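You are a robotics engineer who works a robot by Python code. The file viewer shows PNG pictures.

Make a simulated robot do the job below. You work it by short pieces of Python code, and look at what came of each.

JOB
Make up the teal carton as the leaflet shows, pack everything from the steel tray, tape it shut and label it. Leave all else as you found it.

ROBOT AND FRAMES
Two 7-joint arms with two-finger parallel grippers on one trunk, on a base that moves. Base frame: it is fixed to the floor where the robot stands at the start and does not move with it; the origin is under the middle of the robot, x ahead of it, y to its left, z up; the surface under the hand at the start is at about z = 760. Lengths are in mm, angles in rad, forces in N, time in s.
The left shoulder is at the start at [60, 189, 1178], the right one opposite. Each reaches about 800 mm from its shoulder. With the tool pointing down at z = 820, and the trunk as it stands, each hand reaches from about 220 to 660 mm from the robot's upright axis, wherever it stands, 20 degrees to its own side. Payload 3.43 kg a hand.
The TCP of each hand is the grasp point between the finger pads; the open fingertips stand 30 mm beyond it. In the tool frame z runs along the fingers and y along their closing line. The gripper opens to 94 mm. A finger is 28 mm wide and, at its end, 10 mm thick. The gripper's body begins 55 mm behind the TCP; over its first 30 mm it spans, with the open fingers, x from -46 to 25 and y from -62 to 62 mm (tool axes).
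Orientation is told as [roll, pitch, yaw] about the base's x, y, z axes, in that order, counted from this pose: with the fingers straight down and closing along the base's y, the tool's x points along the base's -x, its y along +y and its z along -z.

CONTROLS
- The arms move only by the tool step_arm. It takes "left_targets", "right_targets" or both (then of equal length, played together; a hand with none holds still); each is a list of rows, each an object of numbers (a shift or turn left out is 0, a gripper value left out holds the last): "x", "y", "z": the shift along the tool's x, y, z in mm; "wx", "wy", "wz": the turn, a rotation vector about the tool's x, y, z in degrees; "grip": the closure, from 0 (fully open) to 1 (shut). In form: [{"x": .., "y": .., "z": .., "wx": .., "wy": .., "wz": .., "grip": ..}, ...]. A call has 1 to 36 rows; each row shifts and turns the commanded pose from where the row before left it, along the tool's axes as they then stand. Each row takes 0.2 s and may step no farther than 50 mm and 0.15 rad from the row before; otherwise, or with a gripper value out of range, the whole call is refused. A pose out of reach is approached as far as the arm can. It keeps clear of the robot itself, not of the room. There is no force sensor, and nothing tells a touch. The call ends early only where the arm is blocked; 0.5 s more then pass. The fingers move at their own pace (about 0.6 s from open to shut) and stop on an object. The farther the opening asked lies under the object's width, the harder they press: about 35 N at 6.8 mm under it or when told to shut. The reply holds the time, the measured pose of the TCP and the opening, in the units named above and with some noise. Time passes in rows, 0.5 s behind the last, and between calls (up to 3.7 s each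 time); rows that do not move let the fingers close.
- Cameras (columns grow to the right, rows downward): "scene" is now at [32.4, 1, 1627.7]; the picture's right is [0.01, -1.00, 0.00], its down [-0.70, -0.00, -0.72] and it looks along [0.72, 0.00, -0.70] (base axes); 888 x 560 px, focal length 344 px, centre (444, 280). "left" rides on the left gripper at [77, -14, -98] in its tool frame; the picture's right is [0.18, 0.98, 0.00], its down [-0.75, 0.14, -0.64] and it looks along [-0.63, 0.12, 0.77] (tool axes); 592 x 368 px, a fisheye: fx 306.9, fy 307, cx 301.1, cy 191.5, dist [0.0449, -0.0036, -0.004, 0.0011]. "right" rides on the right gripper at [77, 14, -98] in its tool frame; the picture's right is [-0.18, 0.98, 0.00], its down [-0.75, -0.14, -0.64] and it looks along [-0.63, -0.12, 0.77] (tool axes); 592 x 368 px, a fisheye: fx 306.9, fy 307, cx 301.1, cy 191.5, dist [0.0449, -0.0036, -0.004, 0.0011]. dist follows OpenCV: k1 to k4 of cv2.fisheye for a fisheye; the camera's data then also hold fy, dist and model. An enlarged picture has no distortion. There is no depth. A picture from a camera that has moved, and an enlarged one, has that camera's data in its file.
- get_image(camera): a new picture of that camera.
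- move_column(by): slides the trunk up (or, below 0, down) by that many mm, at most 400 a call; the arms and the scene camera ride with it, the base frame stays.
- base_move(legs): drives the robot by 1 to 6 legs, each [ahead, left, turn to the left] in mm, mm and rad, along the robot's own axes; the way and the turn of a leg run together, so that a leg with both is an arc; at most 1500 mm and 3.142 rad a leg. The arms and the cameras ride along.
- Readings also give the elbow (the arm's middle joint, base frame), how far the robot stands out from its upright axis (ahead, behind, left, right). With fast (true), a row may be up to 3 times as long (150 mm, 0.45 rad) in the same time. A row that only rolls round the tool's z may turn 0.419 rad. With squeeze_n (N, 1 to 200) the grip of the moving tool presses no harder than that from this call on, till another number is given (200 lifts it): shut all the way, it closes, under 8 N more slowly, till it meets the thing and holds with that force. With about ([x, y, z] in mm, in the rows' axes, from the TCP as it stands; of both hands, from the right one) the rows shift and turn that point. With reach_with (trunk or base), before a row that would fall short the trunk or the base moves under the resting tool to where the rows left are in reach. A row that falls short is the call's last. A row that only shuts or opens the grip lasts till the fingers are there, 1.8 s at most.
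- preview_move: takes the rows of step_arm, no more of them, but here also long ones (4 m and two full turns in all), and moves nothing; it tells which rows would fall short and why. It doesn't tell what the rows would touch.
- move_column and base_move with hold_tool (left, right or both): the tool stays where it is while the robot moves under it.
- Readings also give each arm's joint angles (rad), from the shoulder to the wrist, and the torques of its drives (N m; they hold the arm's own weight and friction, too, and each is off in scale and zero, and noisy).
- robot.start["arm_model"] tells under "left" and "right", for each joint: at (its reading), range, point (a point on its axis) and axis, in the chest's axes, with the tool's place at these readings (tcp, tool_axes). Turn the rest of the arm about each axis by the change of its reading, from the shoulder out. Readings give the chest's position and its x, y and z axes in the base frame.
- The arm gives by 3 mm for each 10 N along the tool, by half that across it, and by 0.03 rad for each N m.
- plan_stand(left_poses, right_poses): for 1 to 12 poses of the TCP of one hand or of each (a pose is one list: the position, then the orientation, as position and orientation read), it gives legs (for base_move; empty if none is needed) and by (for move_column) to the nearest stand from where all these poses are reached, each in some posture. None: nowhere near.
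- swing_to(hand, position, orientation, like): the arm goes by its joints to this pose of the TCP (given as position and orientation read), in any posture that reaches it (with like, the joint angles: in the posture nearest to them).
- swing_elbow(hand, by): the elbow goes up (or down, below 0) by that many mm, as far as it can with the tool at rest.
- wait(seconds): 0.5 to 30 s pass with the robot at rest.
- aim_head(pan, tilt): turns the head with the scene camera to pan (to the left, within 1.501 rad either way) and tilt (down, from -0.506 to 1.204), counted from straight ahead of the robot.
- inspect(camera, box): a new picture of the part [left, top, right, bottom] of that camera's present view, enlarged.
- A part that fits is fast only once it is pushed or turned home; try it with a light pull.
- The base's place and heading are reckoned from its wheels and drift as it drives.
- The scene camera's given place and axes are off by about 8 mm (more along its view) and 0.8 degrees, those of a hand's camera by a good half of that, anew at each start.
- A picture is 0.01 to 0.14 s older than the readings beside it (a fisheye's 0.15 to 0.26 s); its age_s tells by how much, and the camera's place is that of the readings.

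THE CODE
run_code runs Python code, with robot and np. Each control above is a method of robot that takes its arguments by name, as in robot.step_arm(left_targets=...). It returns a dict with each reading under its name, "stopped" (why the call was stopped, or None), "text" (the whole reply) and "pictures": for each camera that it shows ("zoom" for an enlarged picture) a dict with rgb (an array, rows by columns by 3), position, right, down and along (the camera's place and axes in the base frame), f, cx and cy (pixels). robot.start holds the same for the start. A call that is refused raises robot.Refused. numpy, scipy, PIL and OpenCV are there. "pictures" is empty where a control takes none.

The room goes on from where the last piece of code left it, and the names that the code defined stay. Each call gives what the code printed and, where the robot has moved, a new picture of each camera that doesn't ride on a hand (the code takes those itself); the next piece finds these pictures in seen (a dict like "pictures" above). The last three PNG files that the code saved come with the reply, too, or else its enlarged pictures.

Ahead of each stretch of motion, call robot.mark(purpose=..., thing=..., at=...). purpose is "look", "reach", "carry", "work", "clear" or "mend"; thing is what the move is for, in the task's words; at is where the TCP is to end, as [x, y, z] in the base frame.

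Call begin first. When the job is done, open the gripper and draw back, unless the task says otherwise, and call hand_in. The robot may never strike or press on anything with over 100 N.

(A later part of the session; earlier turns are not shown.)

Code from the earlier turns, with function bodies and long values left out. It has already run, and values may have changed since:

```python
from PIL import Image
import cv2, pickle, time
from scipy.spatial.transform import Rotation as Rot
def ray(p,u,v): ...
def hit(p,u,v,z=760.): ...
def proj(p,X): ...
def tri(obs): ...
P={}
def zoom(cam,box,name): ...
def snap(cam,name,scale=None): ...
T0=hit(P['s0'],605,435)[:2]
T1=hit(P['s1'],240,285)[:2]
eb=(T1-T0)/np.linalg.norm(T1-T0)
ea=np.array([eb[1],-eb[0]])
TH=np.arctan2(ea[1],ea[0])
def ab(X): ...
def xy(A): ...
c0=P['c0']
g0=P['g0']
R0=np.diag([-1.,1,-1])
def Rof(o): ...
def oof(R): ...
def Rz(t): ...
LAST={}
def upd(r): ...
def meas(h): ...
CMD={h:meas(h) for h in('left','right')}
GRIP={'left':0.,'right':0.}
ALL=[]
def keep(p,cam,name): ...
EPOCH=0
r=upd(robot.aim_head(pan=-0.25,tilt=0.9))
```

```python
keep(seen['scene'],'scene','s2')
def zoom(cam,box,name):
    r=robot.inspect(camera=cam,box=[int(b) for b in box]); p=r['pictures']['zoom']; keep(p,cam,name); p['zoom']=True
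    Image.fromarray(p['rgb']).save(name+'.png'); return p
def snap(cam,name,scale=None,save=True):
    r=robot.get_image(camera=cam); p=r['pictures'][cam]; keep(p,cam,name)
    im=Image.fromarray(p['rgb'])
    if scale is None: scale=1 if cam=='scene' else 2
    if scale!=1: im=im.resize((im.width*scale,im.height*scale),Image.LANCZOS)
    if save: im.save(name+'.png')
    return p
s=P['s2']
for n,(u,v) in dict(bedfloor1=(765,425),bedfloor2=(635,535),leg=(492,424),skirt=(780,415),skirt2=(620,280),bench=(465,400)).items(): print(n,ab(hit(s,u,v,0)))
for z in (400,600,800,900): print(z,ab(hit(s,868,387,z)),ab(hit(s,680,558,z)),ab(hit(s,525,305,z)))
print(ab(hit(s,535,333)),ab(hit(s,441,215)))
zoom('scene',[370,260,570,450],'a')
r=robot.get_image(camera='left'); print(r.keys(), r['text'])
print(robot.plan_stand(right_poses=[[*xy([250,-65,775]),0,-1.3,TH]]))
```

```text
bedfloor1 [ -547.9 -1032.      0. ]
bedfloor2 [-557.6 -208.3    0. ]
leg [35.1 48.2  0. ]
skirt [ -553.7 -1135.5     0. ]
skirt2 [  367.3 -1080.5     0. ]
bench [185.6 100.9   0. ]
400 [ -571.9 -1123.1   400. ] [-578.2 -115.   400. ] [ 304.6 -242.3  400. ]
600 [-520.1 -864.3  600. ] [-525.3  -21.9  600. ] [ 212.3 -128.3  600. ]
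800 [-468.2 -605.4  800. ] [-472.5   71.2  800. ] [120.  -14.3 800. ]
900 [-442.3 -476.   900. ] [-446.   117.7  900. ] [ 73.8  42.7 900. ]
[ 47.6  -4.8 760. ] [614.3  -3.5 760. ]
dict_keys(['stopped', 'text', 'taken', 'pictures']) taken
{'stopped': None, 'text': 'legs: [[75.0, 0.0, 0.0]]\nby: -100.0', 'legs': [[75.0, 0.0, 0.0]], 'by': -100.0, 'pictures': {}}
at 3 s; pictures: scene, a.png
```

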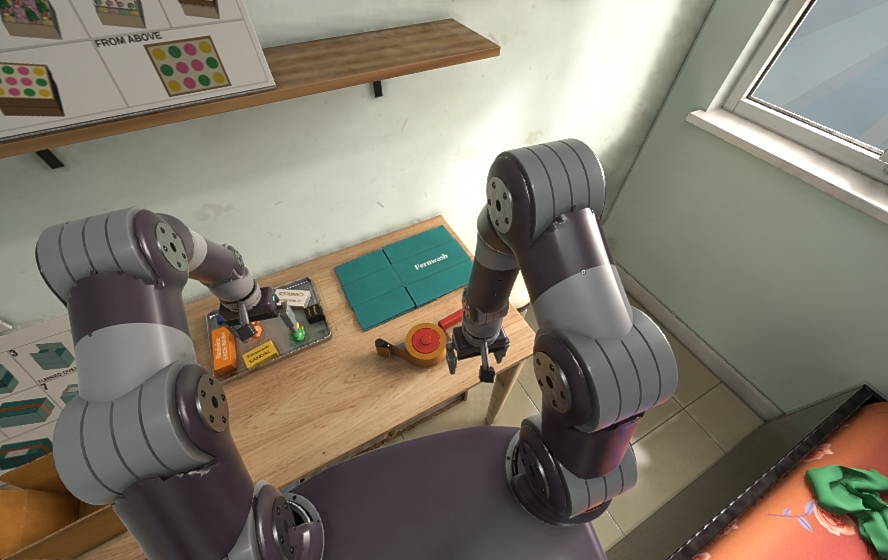

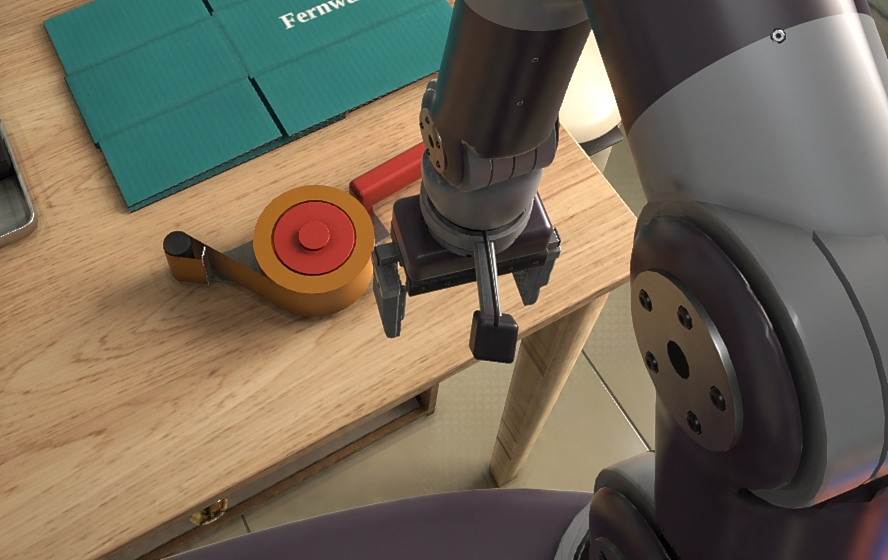

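```python
from scipy.spatial.transform import Slerp
def RT(): return Rz(TH)
def Rt(zdir,xdir):
    "tool rotation (base frame) from z and x directions given in table axes"
    z=np.array(zdir,float); z/=np.linalg.norm(z); x=np.array(xdir,float); x-=z*(x@z); x/=np.linalg.norm(x)
    return RT()@np.column_stack([x,np.cross(z,x),z])
def rot(axis,deg):
    "rotation in base frame about an axis given in table axes"
    a=np.array(axis,float); return Rot.from_rotvec(RT()@a/np.linalg.norm(a)*np.radians(deg)).as_matrix()
def ang(Ra,Rb): return float(np.linalg.norm(Rot.from_matrix(Ra.T@Rb).as_rotvec()))
def W(A,R=None,g=None,v=200.,w=0.62,T=None): return dict(p=None if A is None else xy(A),R=R,g=g,v=v,w=w,T=T)
def timed(h,wps):
    p,R=CMD[h]; g=GRIP[h]; ks=[(0.,p,R,g)]
    for w in wps:
        p2=p if w['p'] is None else w['p']; R2=R if w['R'] is None else w['R']; g2=g if w['g'] is None else w['g']
        T=max(np.linalg.norm(p2-p)/w['v'],ang(R,R2)/w['w'],w['T'] or 0,1e-3)
        ks.append((ks[-1][0]+T,p2,R2,g2)); p,R,g=p2,R2,g2
    return ks
def sample(ks,smooth=0.3,Tt=None):
    ts=np.array([k[0] for k in ks]); 
    n=int(np.ceil(((Tt or ts[-1])+smooth)/0.2-1e-6)); 
    ts=ts*(n*0.2-smooth)/ts[-1]
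    ps=np.array([k[1] for k in ks]); gs=np.array([k[3] for k in ks]); sl=Slerp(ts,Rot.from_matrix(np.array([k[2] for k in ks])))
    out=[]
    for i in range(1,n+1):
        tt=np.clip(i*0.2-np.linspace(0,smooth,9),0,ts[-1])
        out.append((np.array([np.interp(tt,ts,ps[:,j]).mean() for j in range(3)]),sl(tt).mean().as_matrix(),float(np.interp(tt,ts,gs).mean())))
    return out
def torows(h,poses,start=None):
    p,R=start or CMD[h]; rows=[]
    for p2,R2,g in poses:
        d=R.T@(p2-p); w=np.degrees(Rot.from_matrix(R.T@R2).as_rotvec())
        rows.append(dict(x=float(d[0]),y=float(d[1]),z=float(d[2]),wx=float(w[0]),wy=float(w[1]),wz=float(w[2]),grip=float(np.clip(g,0,1)))); p,R=p2,R2
    return rows
def status(hs=('left','right')):
    for h in hs:
        p,R=meas(h); e=RT().T@(p-CMD[h][0]); er=np.degrees(RT().T@Rot.from_matrix(R@CMD[h][1].T).as_rotvec())
        print(h[0].upper(),ab(p),'err',e,'rot',er,'w',LAST[h+'_grip_width'],'q',[round(x,2) for x in LAST[h+'_joint angles']],'tq',LAST[h+'_joint torques'])
def play(PL,quiet=False,**kw):
    n=max(len(v) for v in PL.values())
    PL={h:list(v)+[v[-1]]*(n-len(v)) for h,v in PL.items()}
    for i in range(0,n,36):
        r=upd(robot.step_arm(**{h+'_targets':torows(h,v[i:i+36]) for h,v in PL.items()},**kw))
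        for h,v in PL.items():
            q=v[i:i+36][-1]; CMD[h]=(q[0],q[1]); GRIP[h]=q[2]
        if r['stopped'] or 'short' in r['text']:
            print('!!',r['stopped'],r['text']); status(PL.keys()); raise RuntimeError('stopped')
    if not quiet: status(PL.keys())
    return r
def mk(left=None,right=None,smooth=0.3,sync=True):
    K={h:timed(h,w) for h,w in(('left',left),('right',right)) if w}
    Tt=max(k[-1][0] for k in K.values()) if sync else None
    return {h:sample(k,smooth,Tt) for h,k in K.items()}
def go(left=None,right=None,smooth=0.3,sync=True,quiet=False,**kw): return play(mk(left,right,smooth,sync),quiet,**kw)
def pv(left=None,right=None,PL=None):
    PL=PL or mk(left,right); n=max(len(v) for v in PL.values()); PL={h:list(v)+[v[-1]]*(n-len(v)) for h,v in PL.items()}
    k=int(np.ceil(n/36)); idx=sorted(set(list(range(k-1,n,k))+[n-1]))[-36:]
    print('rows',n,robot.preview_move(**{h+'_targets':torows(h,[v[i] for i in idx]) for h,v in PL.items()})['text'])
def resync(hs=('left','right')):
    for h in hs: CMD[h]=meas(h)
def drive(a,b,head=None,**kw):
    global EPOCH
    x,y,t=LAST['robot x, y, heading']; head=TH if head is None else head; dt=head-t
    D=xy([a,b,0])[:2]-np.array([x,y]); v=Rz(-(t+dt/2))[:2,:2]@D/np.sinc(dt/2/np.pi)
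    r=upd(robot.base_move(legs=[[float(v[0]),float(v[1]),float(dt)]],**kw)); EPOCH+=1; resync()
    print(r['stopped'],'base',ab([*LAST['robot x, y, heading'][:2],0]),LAST['robot x, y, heading'],'out',LAST['stands out']); return r
robot.mark(purpose='reach',thing='teal carton',at=xy([260,340,950]).tolist())
r=drive(-230,200); print(r['text'])
snap('left','l1');snap('right','r1')
```

```text
None base [-238.1  198.8    0. ] [100.4, -260.1, 0.238] out [535.0, 242.0, 326.0, 261.0]
t: 5.8
left_position: [514.8, 113.9, 956.0]
left_orientation: [0.0, 0.001, 0.238]
left_grip_width: 93.8
left_joint angles: [0.176, 0.653, 0.321, 1.555, 0.0, 0.613, -0.176]
left_joint torques: [-0.45, -15.07, -8.25, -3.17, 0.04, -0.15, 0.06]
left_elbow: [342.8, 38.2, 1362.8]
right_position: [442.5, -346.7, 943.1]
right_orientation: [0.001, 0.003, 0.239]
right_grip_width: 94.1
right_joint angles: [-0.094, 0.281, 0.532, 2.215, -0.002, 0.113, 0.096]
right_joint torques: [-0.69, -7.68, -6.44, -1.48, 0.08, -0.02, -0.06]
right_elbow: [376.8, -365.9, 1415.4]
trunk travel left (down, up): [-750.0, 240.0]
robot x, y, heading: [100.4, -260.1, 0.238]
stands out: [535.0, 242.0, 326.0, 261.0]
chest position: [106.8, -256.7, 1177.9]
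chest axes: [[0.972, 0.235, -0.002], [-0.235, 0.972, 0.0003], [0.002, 0.0002, 1.0]]
head pan, tilt: [-0.25, 0.902]
at 6 s; pictures: scene, l1.png, r1.png
```

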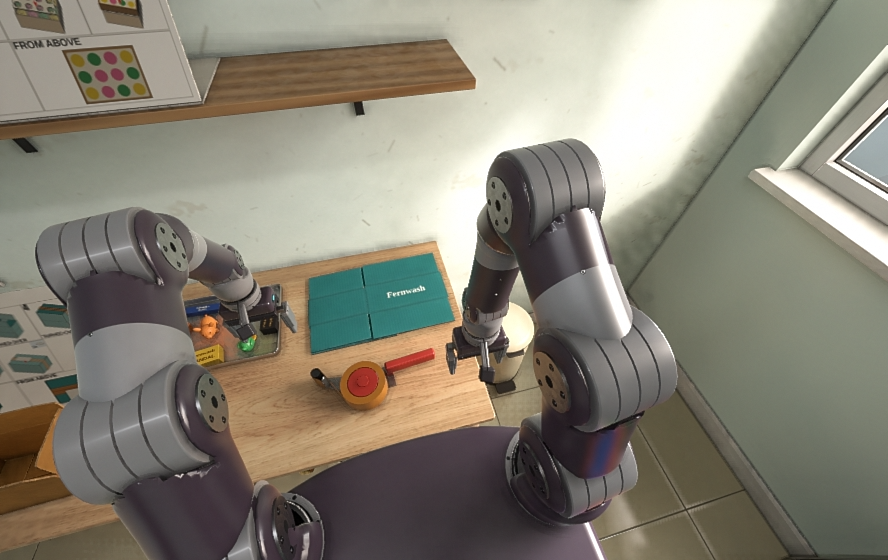

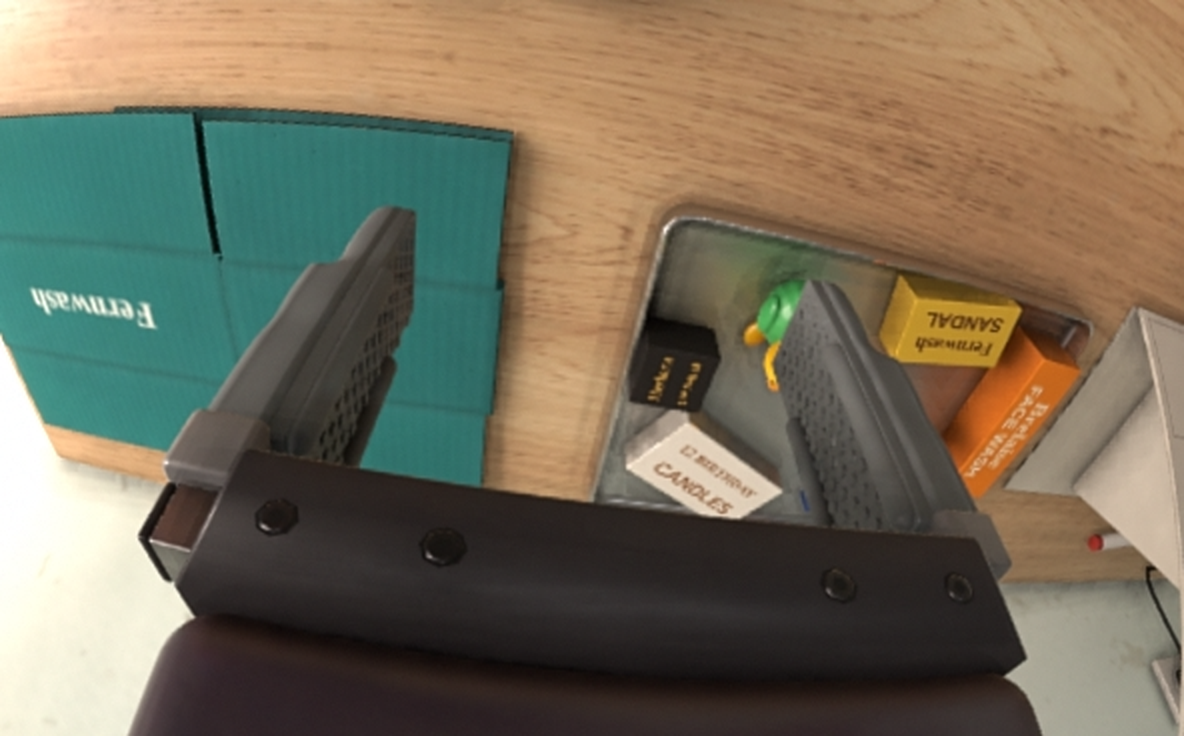

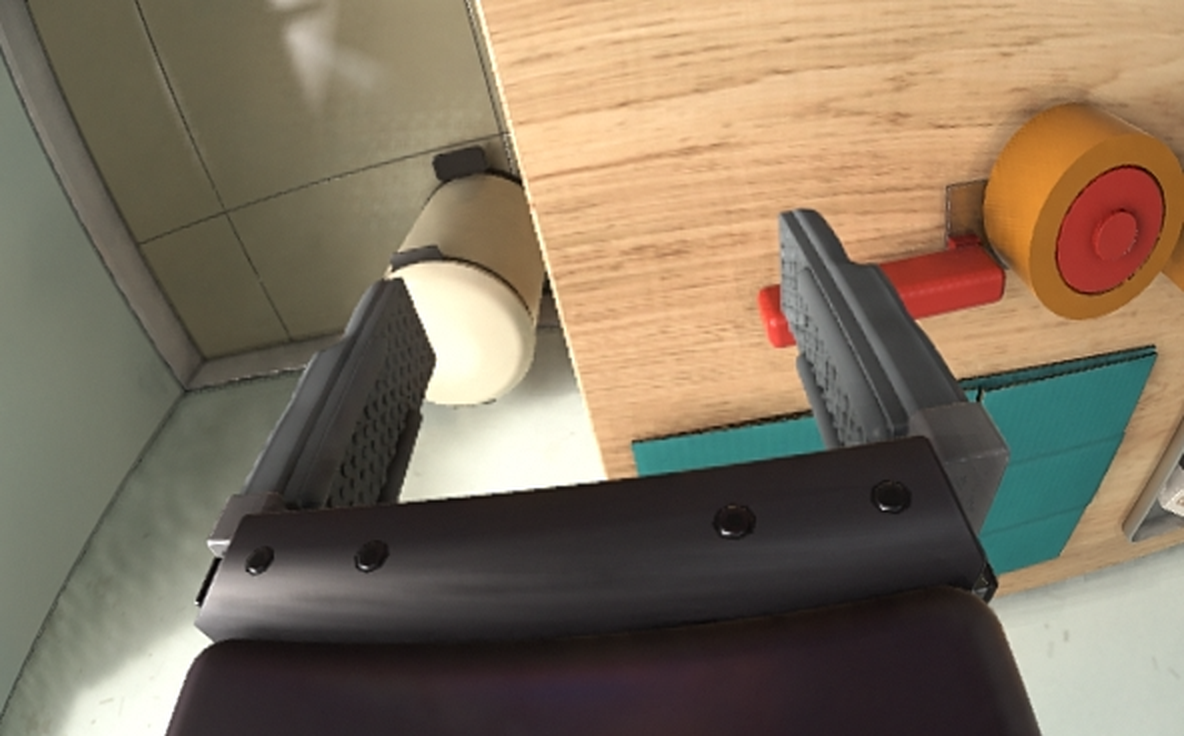

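```python
keep(seen['scene'],'scene','s3')
zoom('scene',[300,335,440,420],'g1')
zoom('scene',[295,245,465,360],'c1')
zoom('scene',[170,230,500,440],'t1')
def tilt(deg,az):
    "tool z: tilted from straight down by deg toward azimuth az (deg, from +a to the left)"
    return np.array([np.sin(np.radians(deg))*np.cos(np.radians(az)),np.sin(np.radians(deg))*np.sin(np.radians(az)),-np.cos(np.radians(deg))])
RLd=Rt(tilt(30,0),[-1,0,0])
RRh=Rt(tilt(70,0),[0,-1,0])
pv(left=[W([402,224,840],RLd),W([402,224,793]),W([402,104,793])],right=[W([200,-60,800],RRh),W([260,-60,770])])
print(robot.plan_stand(left_poses=[[*xy([402,104,793]),*oof(RLd)],[*xy([402,224,793]),*oof(RLd)]],right_poses=[[*xy([260,-60,770]),*oof(RRh)]])['text'])
```

```text
rows 19 right hand would fall short: row 12, 13, 14, 15, 16, 17 (row 12: joint 3, 5, 6 at its end (1 is at the shoulder); short by 6.0 mm and 0.07 rad; another posture of the arm reaches the last pose; with reach_with the robot looks for a place from which the rows are in reach)
legs: [[0.0, -75.0, 0.0], [0.0, 0.0, -0.262]]
by: -100.0
at 6 s; pictures: scene, g1.png, c1.png, t1.png
```

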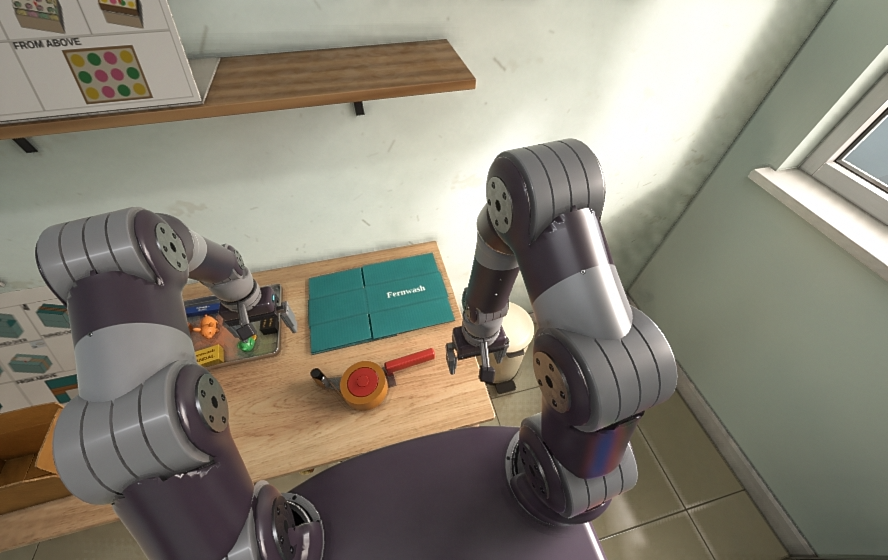

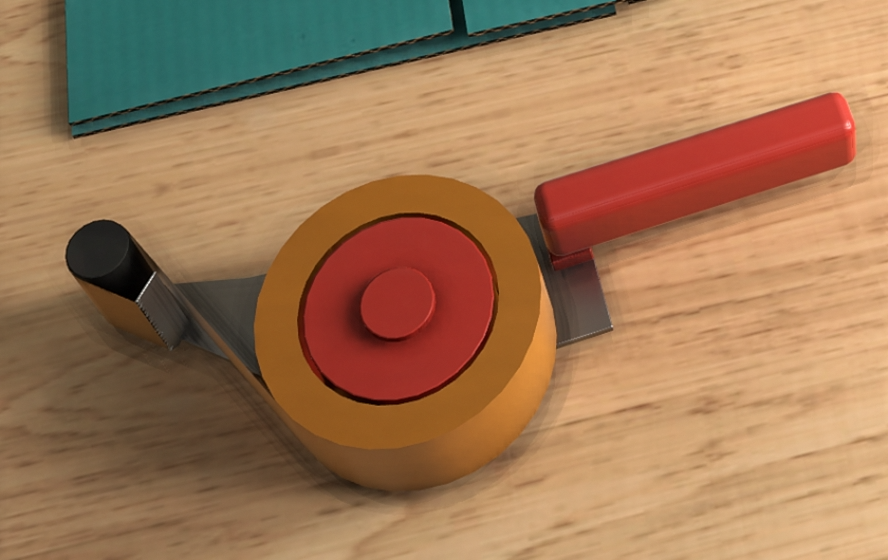

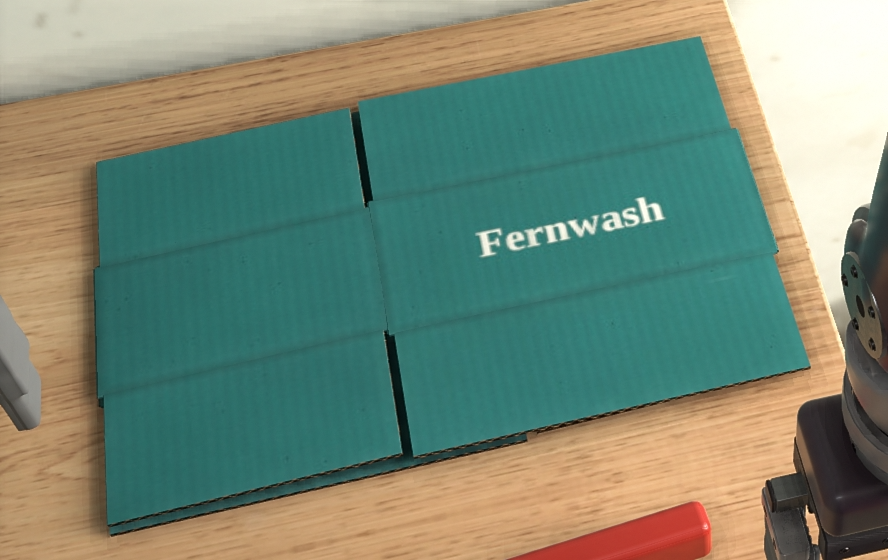

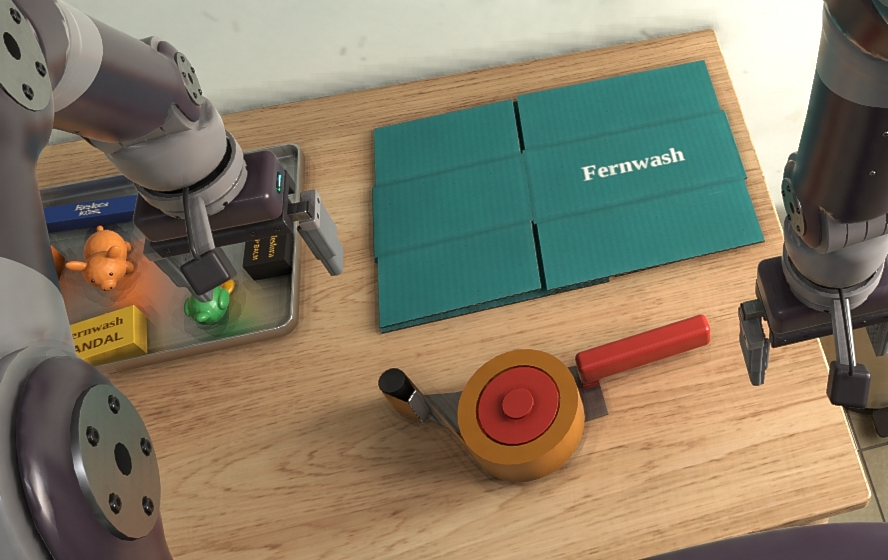

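```python
from scipy.optimize import least_squares
AM=robot.start['arm_model']
def chest(base=None,dz=0):
    if base is None:
        return np.array(LAST['chest position'],float)+[0,0,dz],np.array(LAST['chest axes'],float).T
    return xy([base[0],base[1],base[2]]),Rz(TH+(base[3] if len(base)>3 else 0))
def fk(h,q,ch=None,pts=False):
    m=AM[h]; R=np.eye(3); t=np.zeros(3); J=[]; AX=[]
    for i in range(7):
        a=np.array(m['axis'][i]); a=a/np.linalg.norm(a); p=np.array(m['point'][i]); J.append(R@p+t); AX.append(R@a)
        Ri=Rot.from_rotvec(a*(q[i]-m['at'][i])).as_matrix(); t=t+R@(p-Ri@p); R=R@Ri
    c,C=ch or chest()
    P_=C@(R@np.array(m['tcp'])+t)+c; R_=C@R@np.array(m['tool_axes']).T
    if pts: return P_,R_,np.array([C@j+c for j in J])
    return P_,R_
def ik(h,p,R,q0=None,ch=None):
    rg=np.array(AM[h]['range']); q0=np.array(LAST[h+'_joint angles'] if q0 is None else q0,float)
    lo,hi=rg[:,0]+.03,rg[:,1]-.03; mid=(lo+hi)/2
    def f(q):
        P_,R_=fk(h,q,ch); return np.r_[P_-p,200*Rot.from_matrix(R_@R.T).as_rotvec(),0.3*(q-q0),0.5*((q-mid)/((hi-lo)/2))**3]
    s=least_squares(f,np.clip(q0,lo+1e-3,hi-1e-3),bounds=(lo,hi)); return s.x,float(np.linalg.norm(s.fun[:6]))
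def ikshow(h,A,R,q0=None,ch=None):
    q,e=ik(h,xy(A),R,q0,ch); J=fk(h,q,ch,True)[2]
    print(h[0],A,'q',[round(float(x),2) for x in q],'e',round(e,1),'elbow',ab(J[3]),'wrist',ab(J[5])); return q
for h in('left','right'): print(fk(h,LAST[h+'_joint angles'])[0]-meas(h)[0],ang(fk(h,LAST[h+'_joint angles'])[1],meas(h)[1]))
for dz in(0,-100,-150):
    ch=chest(dz=dz); print(dz)
    ikshow('left',[402,224,793],RLd,[0,1,.3,1.3,0,-.2,0],ch);ikshow('left',[402,104,793],RLd,[0,1,.3,1.3,0,-.2,0],ch)
    ikshow('right',[200,-60,800],RRh,[0,.6,.8,2,0,-1.3,1.5],ch);ikshow('right',[290,-60,790],RRh,[0,.6,.8,2,0,-1.3,1.5],ch)
```

```text
[-1.2 -0.6  2.5] 0.0009131620531051592
[0.  0.6 1.7] 0.00392690822581787
0
l [402, 224, 793] q [-0.33, 1.5, -0.06, 1.11, 2.07, -0.19, -1.79] e 0.0 elbow [ 130.   283.1 1175.8] wrist [299.6 224.  970.6]
l [402, 104, 793] q [-0.54, 1.76, -0.1, 0.53, 2.63, -0.55, -2.21] e 0.0 elbow [  93.9  228.1 1099.7] wrist [299.6 104.1 970.6]
r [200, -60, 800] q [0.37, 1.07, 1.09, 1.32, -0.35, -1.54, -1.69] e 0.0 elbow [  60.4  -81.  1136.9] wrist [  7.4 -60.  870.2]
r [290, -60, 790] q [0.25, 1.22, 0.79, 1.25, -0.25, -1.34, -1.6] e 0.0 elbow [  94.9  -59.5 1132.9] wrist [ 97.4 -60.  860.2]
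-100
l [402, 224, 793] q [-0.33, 1.21, -0.03, 1.32, 2.31, -0.22, -2.03] e 0.0 elbow [ 118.5  287.1 1164.5] wrist [299.6 224.  970.6]
l [402, 104, 793] q [-0.54, 1.31, 0.12, 0.79, -0.54, 0.52, 0.96] e 0.0 elbow [  97.6  225.8 1107.6] wrist [299.4 104.  970.5]
r [200, -60, 800] q [0.37, 0.64, 1.13, 1.67, -0.35, -1.51, -1.68] e 0.0 elbow [  52.9  -78.  1138.5] wrist [  7.4 -60.  870.2]
r [290, -60, 790] q [0.25, 0.82, 0.88, 1.53, -0.25, -1.3, -1.59] e 0.0 elbow [  86.1  -57.2 1132.6] wrist [ 97.4 -60.  860.2]
-150
l [402, 224, 793] q [-0.33, 0.89, 0.39, 1.09, -0.55, 0.32, 0.82] e 0.0 elbow [  97.5  294.5 1139.7] wrist [299.4 224.  970.5]
l [402, 104, 793] q [-0.54, 1.18, 0.12, 0.87, -0.51, 0.56, 0.92] e 0.0 elbow [  92.4  228.9 1096.7] wrist [299.4 104.  970.5]
r [200, -60, 800] q [0.37, 0.45, 1.1, 1.85, -0.35, -1.46, -1.66] e 0.0 elbow [  38.4  -72.3 1140.8] wrist [  7.4 -60.  870.2]
r [290, -60, 790] q [0.25, 0.64, 0.87, 1.67, -0.25, -1.26, -1.58] e 0.0 elbow [  72.9  -53.7 1131.7] wrist [ 97.4 -60.  860.2]
at 6 s; pictures: none, as the robot has not moved
```

```python
def O(t,az=0,roll=0):
    "fingers tilted by t deg from straight down toward azimuth az, rolled about the fingers"
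    return RT()@Rz(np.radians(az))@Rot.from_euler('y',-np.radians(t)).as_matrix()@R0@Rz(np.radians(roll))
print(ang(O(70,0,-90),RRh))
RLd=O(15,-15,0)
ch=chest(dz=-120)
ikshow('left',[400,300,793],RLd,[0,1,.3,1.3,0,.5,0],ch);ikshow('left',[400,180,793],RLd,[0,1,.3,1.3,0,.5,0],ch)
pr=ab(meas('right')[0]); tg=np.array([190,-70,925])
Rw=[W(pr+(tg-pr)*s,O(70*s,az,-90*s),g=0.68*s) for s,az in((.25,-8),(.5,-8),(.75,-4),(1,0))]
Lw=[W([400,300,965],RLd)]
pv(Lw,Rw)
```

```text
2.3674110096801617e-16
l [400, 300, 793] q [-0.14, 1.1, 0.14, 1.07, 0.06, 0.57, -0.16] e 0.0 elbow [ 127.9  345.4 1147.8] wrist [348.7 313.7 991. ]
l [400, 180, 793] q [-0.35, 1.26, 0.05, 0.86, -0.04, 0.71, 0.12] e 0.0 elbow [ 121.1  278.9 1114.8] wrist [348.7 193.7 991. ]
rows 18 right hand would fall short: row 8, 10, 11, 12, 13, 15, 16, 17 (row 8: joint 2, 5 at its end (1 is at the shoulder); short by 9.0 mm and 0.105 rad; another posture of the arm reaches the last pose; with reach_with the robot looks for a place from which the rows are in reach)
at 6 s; pictures: scene
```

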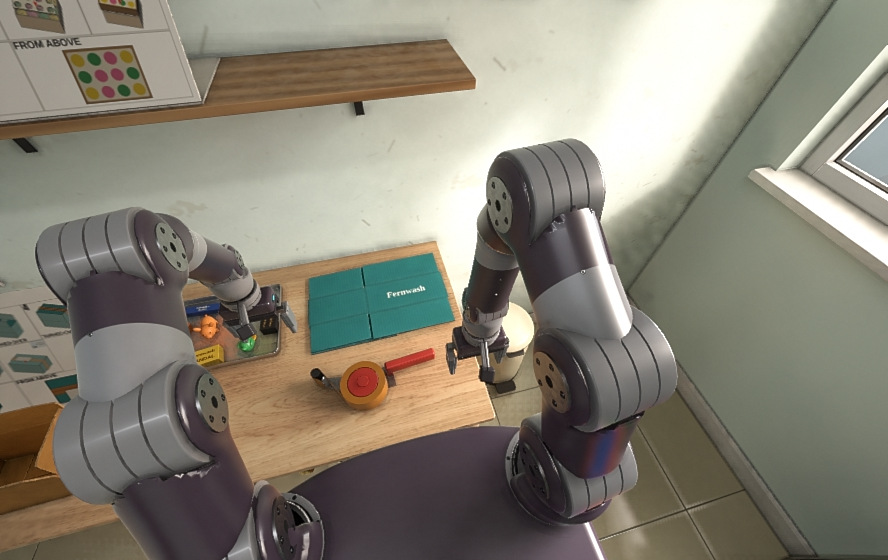

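```python
def shoulder(h,ch=None):
    c,C=ch or chest(); return ab(C@np.array(AM[h]['point'][1])+c)
def azof(h,A,ch=None):
    s=shoulder(h,ch); return np.degrees(np.arctan2(A[1]-s[1],A[0]-s[0]))
az0=azof('right',pr); print(az0)
Rw=[]
for s in np.linspace(.1,1,10):
    A=pr+(tg-pr)*s; k=np.clip((s-.5)/.5,0,1); az=azof('right',A)*(1-k)
    Rw.append(W(A,O(70*s,az,az0*(1-s)-90*s),g=0.68*s))
print(ang(O(0,az0,az0),meas('right')[1]),ang(O(0,az0,-az0),meas('right')[1]))
pv(Lw,Rw)
```

```text
5.046260166670178
0.003890574672790987 0.17844205987322023
rows 18 every row is in reach
at 6 s; pictures: scene
```

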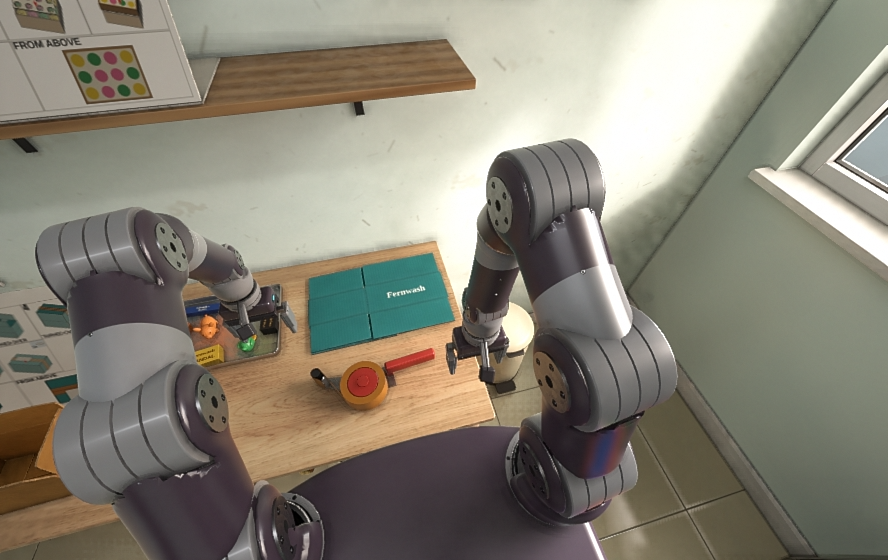

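```python
robot.mark(purpose='reach',thing='teal carton',at=xy([400,300,845]).tolist())
go(Lw,Rw)
snap('left','l2',save=False);snap('right','r2',save=False);snap('scene','s4',save=False)
def column(by,**kw):
    r=upd(robot.move_column(by=float(by),**kw)); resync(); print(r['stopped'],'chest',ab(LAST['chest position']),LAST['trunk travel left (down, up)']); status(); return r
column(-120)
snap('left','l3');snap('right','r3')
```

```text
L [398.5 300.4 968.1] err [-1.5  0.4  3.1] rot [ 0.1  0.1 -0.1] w 93.8 q [-0.14, 0.97, 0.15, 1.11, 0.05, 0.65, -0.16] tq [-0.61, -17.52, -9.97, -5.25, 0.03, -0.36, 0.07]
R [189.2 -69.3 925.8] err [-0.8  0.7  0.8] rot [ 0.   0.  -0.3] w 30.0 q [0.44, 0.26, 1.46, 1.57, -0.42, -1.36, -1.64] tq [-0.61, -7.16, -6.76, -1.49, 0.0, -1.47, -0.01]
None chest [-232.9  200.2 1057.9] [-630.0, 360.0]
L [398.1 300.1 848.2] err [0. 0. 0.] rot [0. 0. 0.] w 93.8 q [-0.14, 0.97, 0.17, 1.1, 0.05, 0.65, -0.15] tq [-0.46, -17.68, -10.0, -5.09, 0.1, -0.39, 0.03]
R [187.8 -68.2 807.3] err [0. 0. 0.] rot [0. 0. 0.] w 30.0 q [0.43, 0.27, 1.48, 1.54, -0.42, -1.36, -1.64] tq [-0.64, -6.96, -6.38, -1.57, 0.0, -1.53, -0.06]
at 13 s; pictures: scene, l3.png, r3.png
```

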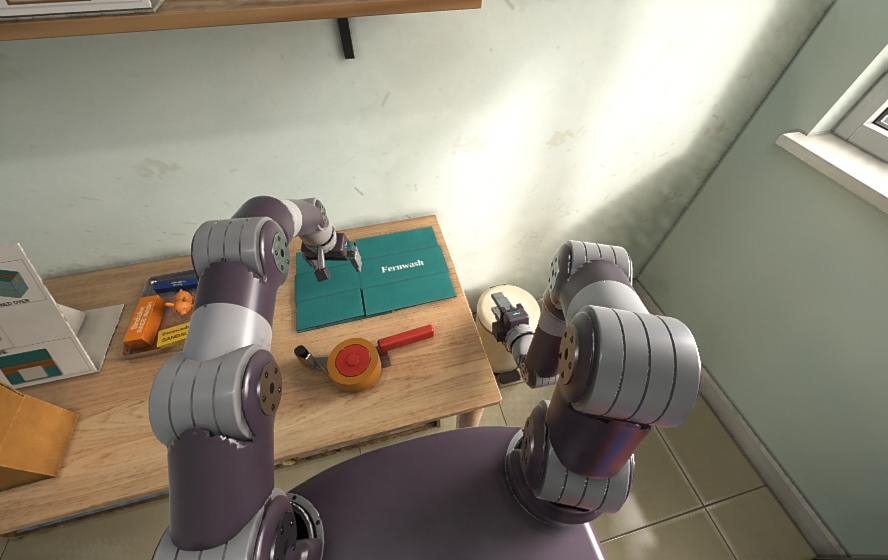

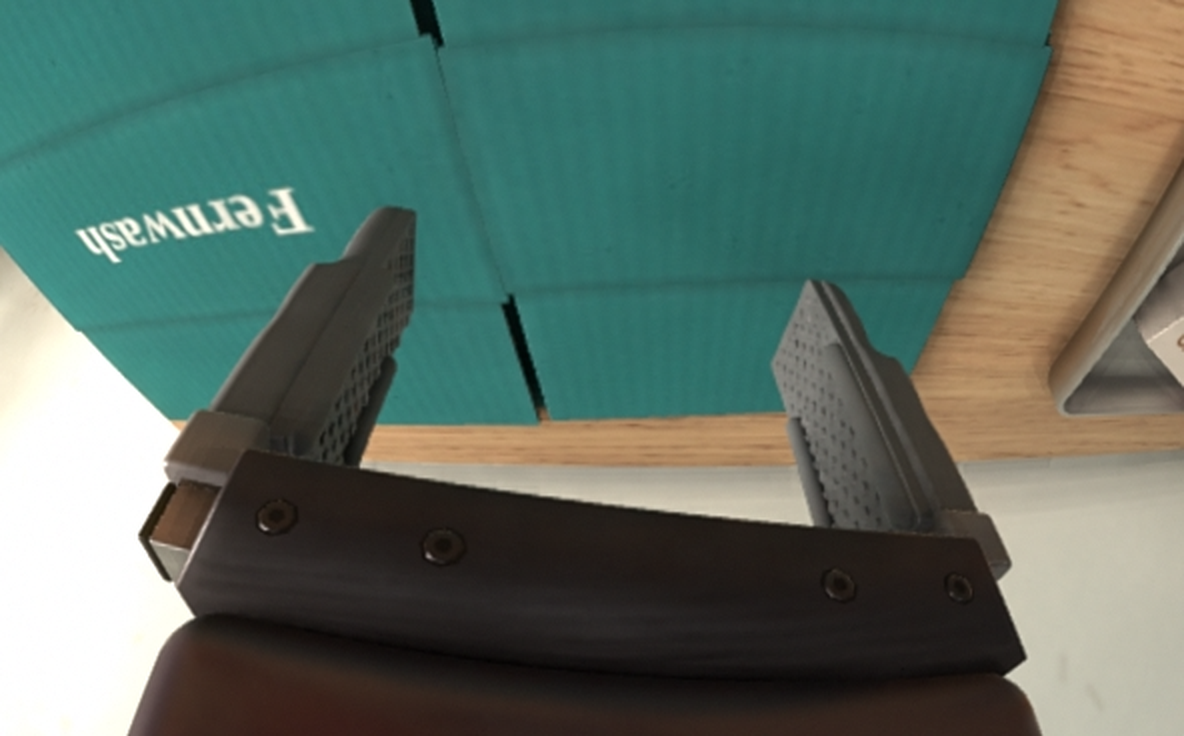

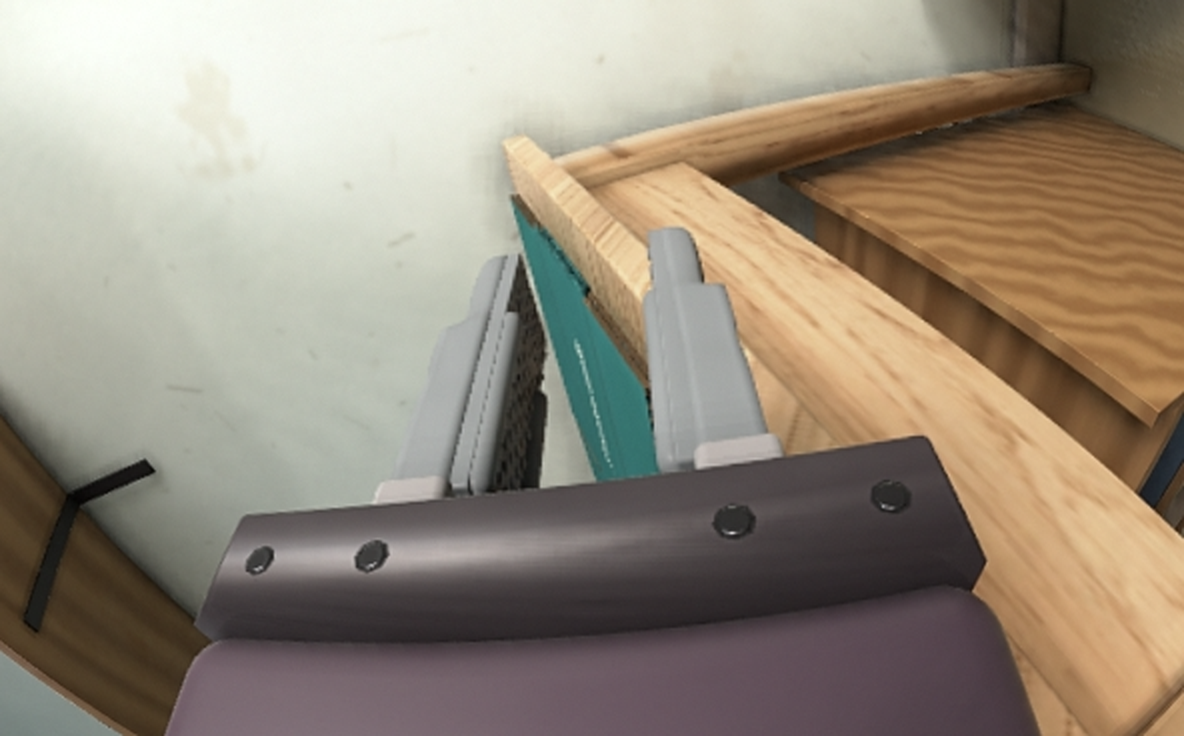

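```python
keep(seen['scene'],'scene','s5')
zoom('scene',[180,200,520,420],'t2')
CAL={c:np.zeros(6) for c in('scene','left','right')}
EOFF={}
ZT=760.
def cal(p,CAL_=None,EO=None):
    d=(CAL_ or CAL)[p['cam']]; Rc=np.column_stack([p['right'],p['down'],p['along']]); U,_,Vt=np.linalg.svd(Rc); Rc=U@Vt
    if p.get('zoom') and 'Rbase' in p: Rb=p['Rbase']
    else: Rb=Rc
    pos=p['position']+Rb@d[:3]; Rn=Rb@Rot.from_rotvec(d[3:]/1000).as_matrix()@Rb.T@Rc
    e=(EOFF if EO is None else EO).get(p['epoch'])
    if e is not None:
        Q=Rz(e[2]/1000); pos=Q@pos+np.array([e[0],e[1],0]); Rn=Q@Rn
    q={k:v for k,v in p.items()}; q.update(position=pos,right=Rn[:,0],down=Rn[:,1],along=Rn[:,2]); return q
def projN(p,X):
    X=X-p['position']; x,y,z=X@p['right'],X@p['down'],X@p['along']
    if p.get('model')=='fisheye':
        r=np.maximum(np.hypot(x,y),1e-9); th=np.arctan2(r,z); k=p['dist']; td=th*(1+k[0]*th**2+k[1]*th**4+k[2]*th**6+k[3]*th**8)
        return np.stack([p['cx']+p['f']*td*x/r,p['cy']+p['fy']*td*y/r],-1)
    z=np.where(z>1,z,np.nan)
    return np.stack([p['cx']+p['f']*x/z,p['cy']+p.get('fy',p['f'])*y/z],-1)
def rect(p,z,a0=-20,a1=640,b0=-40,b1=1000,s=1.):
    a=np.arange(a1,a0,-s); b=np.arange(b1,b0,-s); A,B=np.meshgrid(a,b,indexing='ij')
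    X=np.dstack([T0[0]+A*ea[0]+B*eb[0],T0[1]+A*ea[1]+B*eb[1],np.full(A.shape,z)])
    uv=np.nan_to_num(projN(p,X),nan=-10).astype(np.float32)-0.5
    return cv2.remap(p['rgb'],uv[...,0],uv[...,1],cv2.INTER_CUBIC,borderValue=0),X
for n in('t1','t2','g1'): print({k:v for k,v in P[n].items() if k not in('rgb','read')})
print({k:v for k,v in P['s5'].items() if k not in('rgb','read')})
ims=[rect(cal(P[n]),760)[0] for n in('t1','t2','l1','l2','r1','l0')]
Image.fromarray(np.vstack([np.hstack(ims[i:i+2]) for i in(0,2,4)])).resize((1400,1333)).save('a.png')
```

```text
{'position': array([ 130.9, -272.1, 1616.1]), 'right': array([-0., -1.,  0.]), 'down': array([-0.8,  0. , -0.6]), 'along': array([ 0.6, -0. , -0.8]), 'f': 915.9, 'cx': 734.7, 'cy': 133.3, 'age_s': 0.04, 'cam': 'scene', 'name': 't1', 'epoch': 1, 'zoom': True}
{'position': array([ 130.4, -272.5, 1497.5]), 'right': array([-0., -1., -0.]), 'down': array([-0.8,  0. , -0.6]), 'along': array([ 0.6, -0. , -0.8]), 'f': 874.3, 'cx': 683.3, 'cy': 203.6, 'age_s': 0.03, 'cam': 'scene', 'name': 't2', 'epoch': 1, 'zoom': True}
{'position': array([ 130.9, -272.1, 1616.1]), 'right': array([-0., -1.,  0.]), 'down': array([-0.8,  0. , -0.6]), 'along': array([ 0.6, -0. , -0.8]), 'f': 2178.5, 'cx': 913.4, 'cy': -338.4, 'age_s': 0.04, 'cam': 'scene', 'name': 'g1', 'epoch': 1, 'zoom': True}
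{'position': array([ 130.4, -272.5, 1497.5]), 'right': array([-0., -1., -0.]), 'down': array([-0.8,  0. , -0.6]), 'along': array([ 0.6, -0. , -0.8]), 'f': 343.5, 'cx': 444.0, 'cy': 280.0, 'age_s': 0.03, 'cam': 'scene', 'name': 's5', 'epoch': 1}
at 13 s; pictures: t2.png, a.png
```

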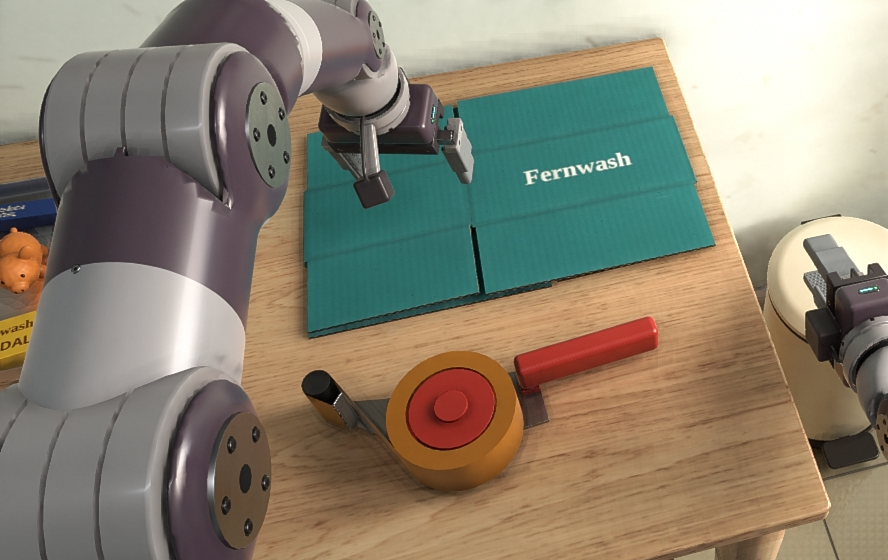

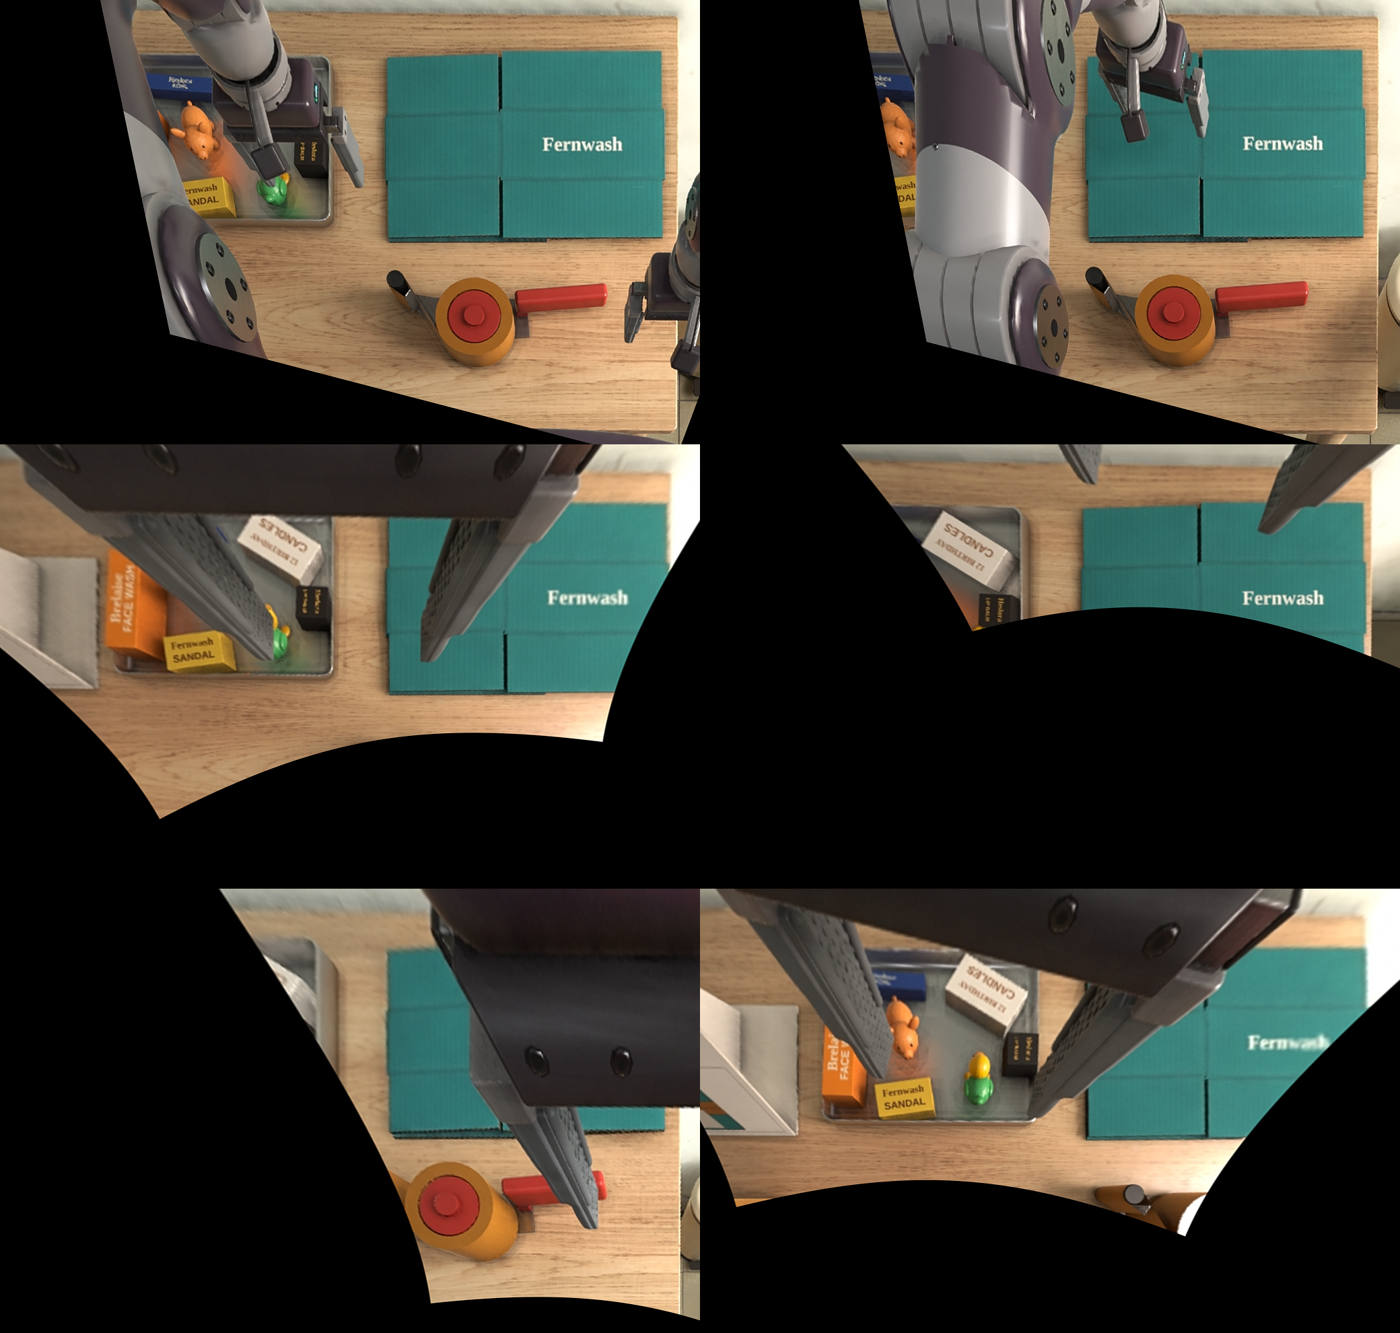

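```python
def zoom(cam,box,name):
    r=robot.inspect(camera=cam,box=[int(b) for b in box]); p=r['pictures']['zoom']; keep(p,cam,name); p['zoom']=True
    if cam!='scene':
        b=robot.get_image(camera=cam)['pictures'][cam]; p['Rbase']=np.column_stack([b['right'],b['down'],b['along']])
    Image.fromarray(p['rgb']).save(name+'.png'); return p
def hp(im):
    g=np.log(im.astype(np.float32).sum(2)+30); return cv2.GaussianBlur(g,(0,0),1.2)-cv2.GaussianBlur(g,(0,0),6)
def masks(im):
    r,g,b=[im[...,i].astype(float) for i in range(3)]
    wood=(r>95)&(g/(r+1)>0.58)&(g/(r+1)<0.92)&(b/(r+1)>0.36)&(b/(r+1)<0.78)
    return wood
def match(na,nb,z,hw=24,sr=14,step=22,kind='wood',thr=0.62,rng={}):
    pa,pb=cal(P[na]),cal(P[nb]); A,X=rect(pa,z,**rng); B,_=rect(pb,z,**rng); ha,hb=hp(A),hp(B); out=[]
    def ok(im):
        r,g,b=[im[...,i].astype(float) for i in range(3)]
        if kind=='wood': return masks(im)
        return (g>r*1.25)|(g>200)|((g<45)&(g>r+3))
    ma,mb=ok(A),ok(B)
    for i in range(hw+sr,A.shape[0]-hw-sr,step):
        for j in range(hw+sr,A.shape[1]-hw-sr,step):
            if ma[i-hw-5:i+hw+6,j-hw-5:j+hw+6].mean()<0.985: continue
            aa=ab(X[i,j])
            if aa[0]<hw or aa[1]<hw or aa[0]>612-hw: continue
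            t=ha[i-hw:i+hw+1,j-hw:j+hw+1]
            c=cv2.matchTemplate(hb[i-hw-sr:i+hw+sr+1,j-hw-sr:j+hw+sr+1],t,cv2.TM_CCOEFF_NORMED)
            k,l=np.unravel_index(c.argmax(),c.shape)
            if c[k,l]<thr or min(k,l)<2 or max(k,l)>2*sr-2: continue
            i2,j2=i+k-sr,j+l-sr
            if mb[i2-hw-5:i2+hw+6,j2-hw-5:j2+hw+6].mean()<0.985: continue
            ck=2*c[k,l]-c[k-1,l]-c[k+1,l]; cl=2*c[k,l]-c[k,l-1]-c[k,l+1]
            if min(ck,cl)<0.012: continue
            dk=(c[k+1,l]-c[k-1,l])/2/ck; dl=(c[k,l+1]-c[k,l-1])/2/cl
            Xb=X[i2,j2]-dk*np.r_[ea,0]-dl*np.r_[eb,0]
            out.append((na,nb,projN(pa,X[i,j]),projN(pb,Xb),kind))
    return out
M=[]
for na,nb in[('t1','l1'),('t1','r1'),('t2','l1'),('t2','r1'),('t1','t2'),('t1','l2'),('t1','l3'),('l2','l3'),('l1','l2'),('l1','l3'),('t1','l0'),('t1','r0'),('l0','l1'),('r0','r1'),('t2','r0'),('s0','l0'),('s0','r0'),('t1','r2'),('r1','r2')]:
    m=match(na,nb,760); m2=match(na,nb,767,kind='carton',thr=0.7,step=16,hw=18); M+=m+m2; print(na,nb,len(m),len(m2))
```

```text
t1 l1 22 6
t1 r1 20 33
t2 l1 0 6
t2 r1 34 24
t1 t2 48 194
t1 l2 5 101
t1 l3 0 88
l2 l3 5 44
l1 l2 0 31
l1 l3 1 34
t1 l0 0 0
t1 r0 64 0
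l0 l1 22 37
r0 r1 19 0
t2 r0 21 0
s0 l0 20 3
s0 r0 73 0
t1 r2 3 13
r1 r2 11 0
at 13 s; pictures: none, as the robot has not moved
```

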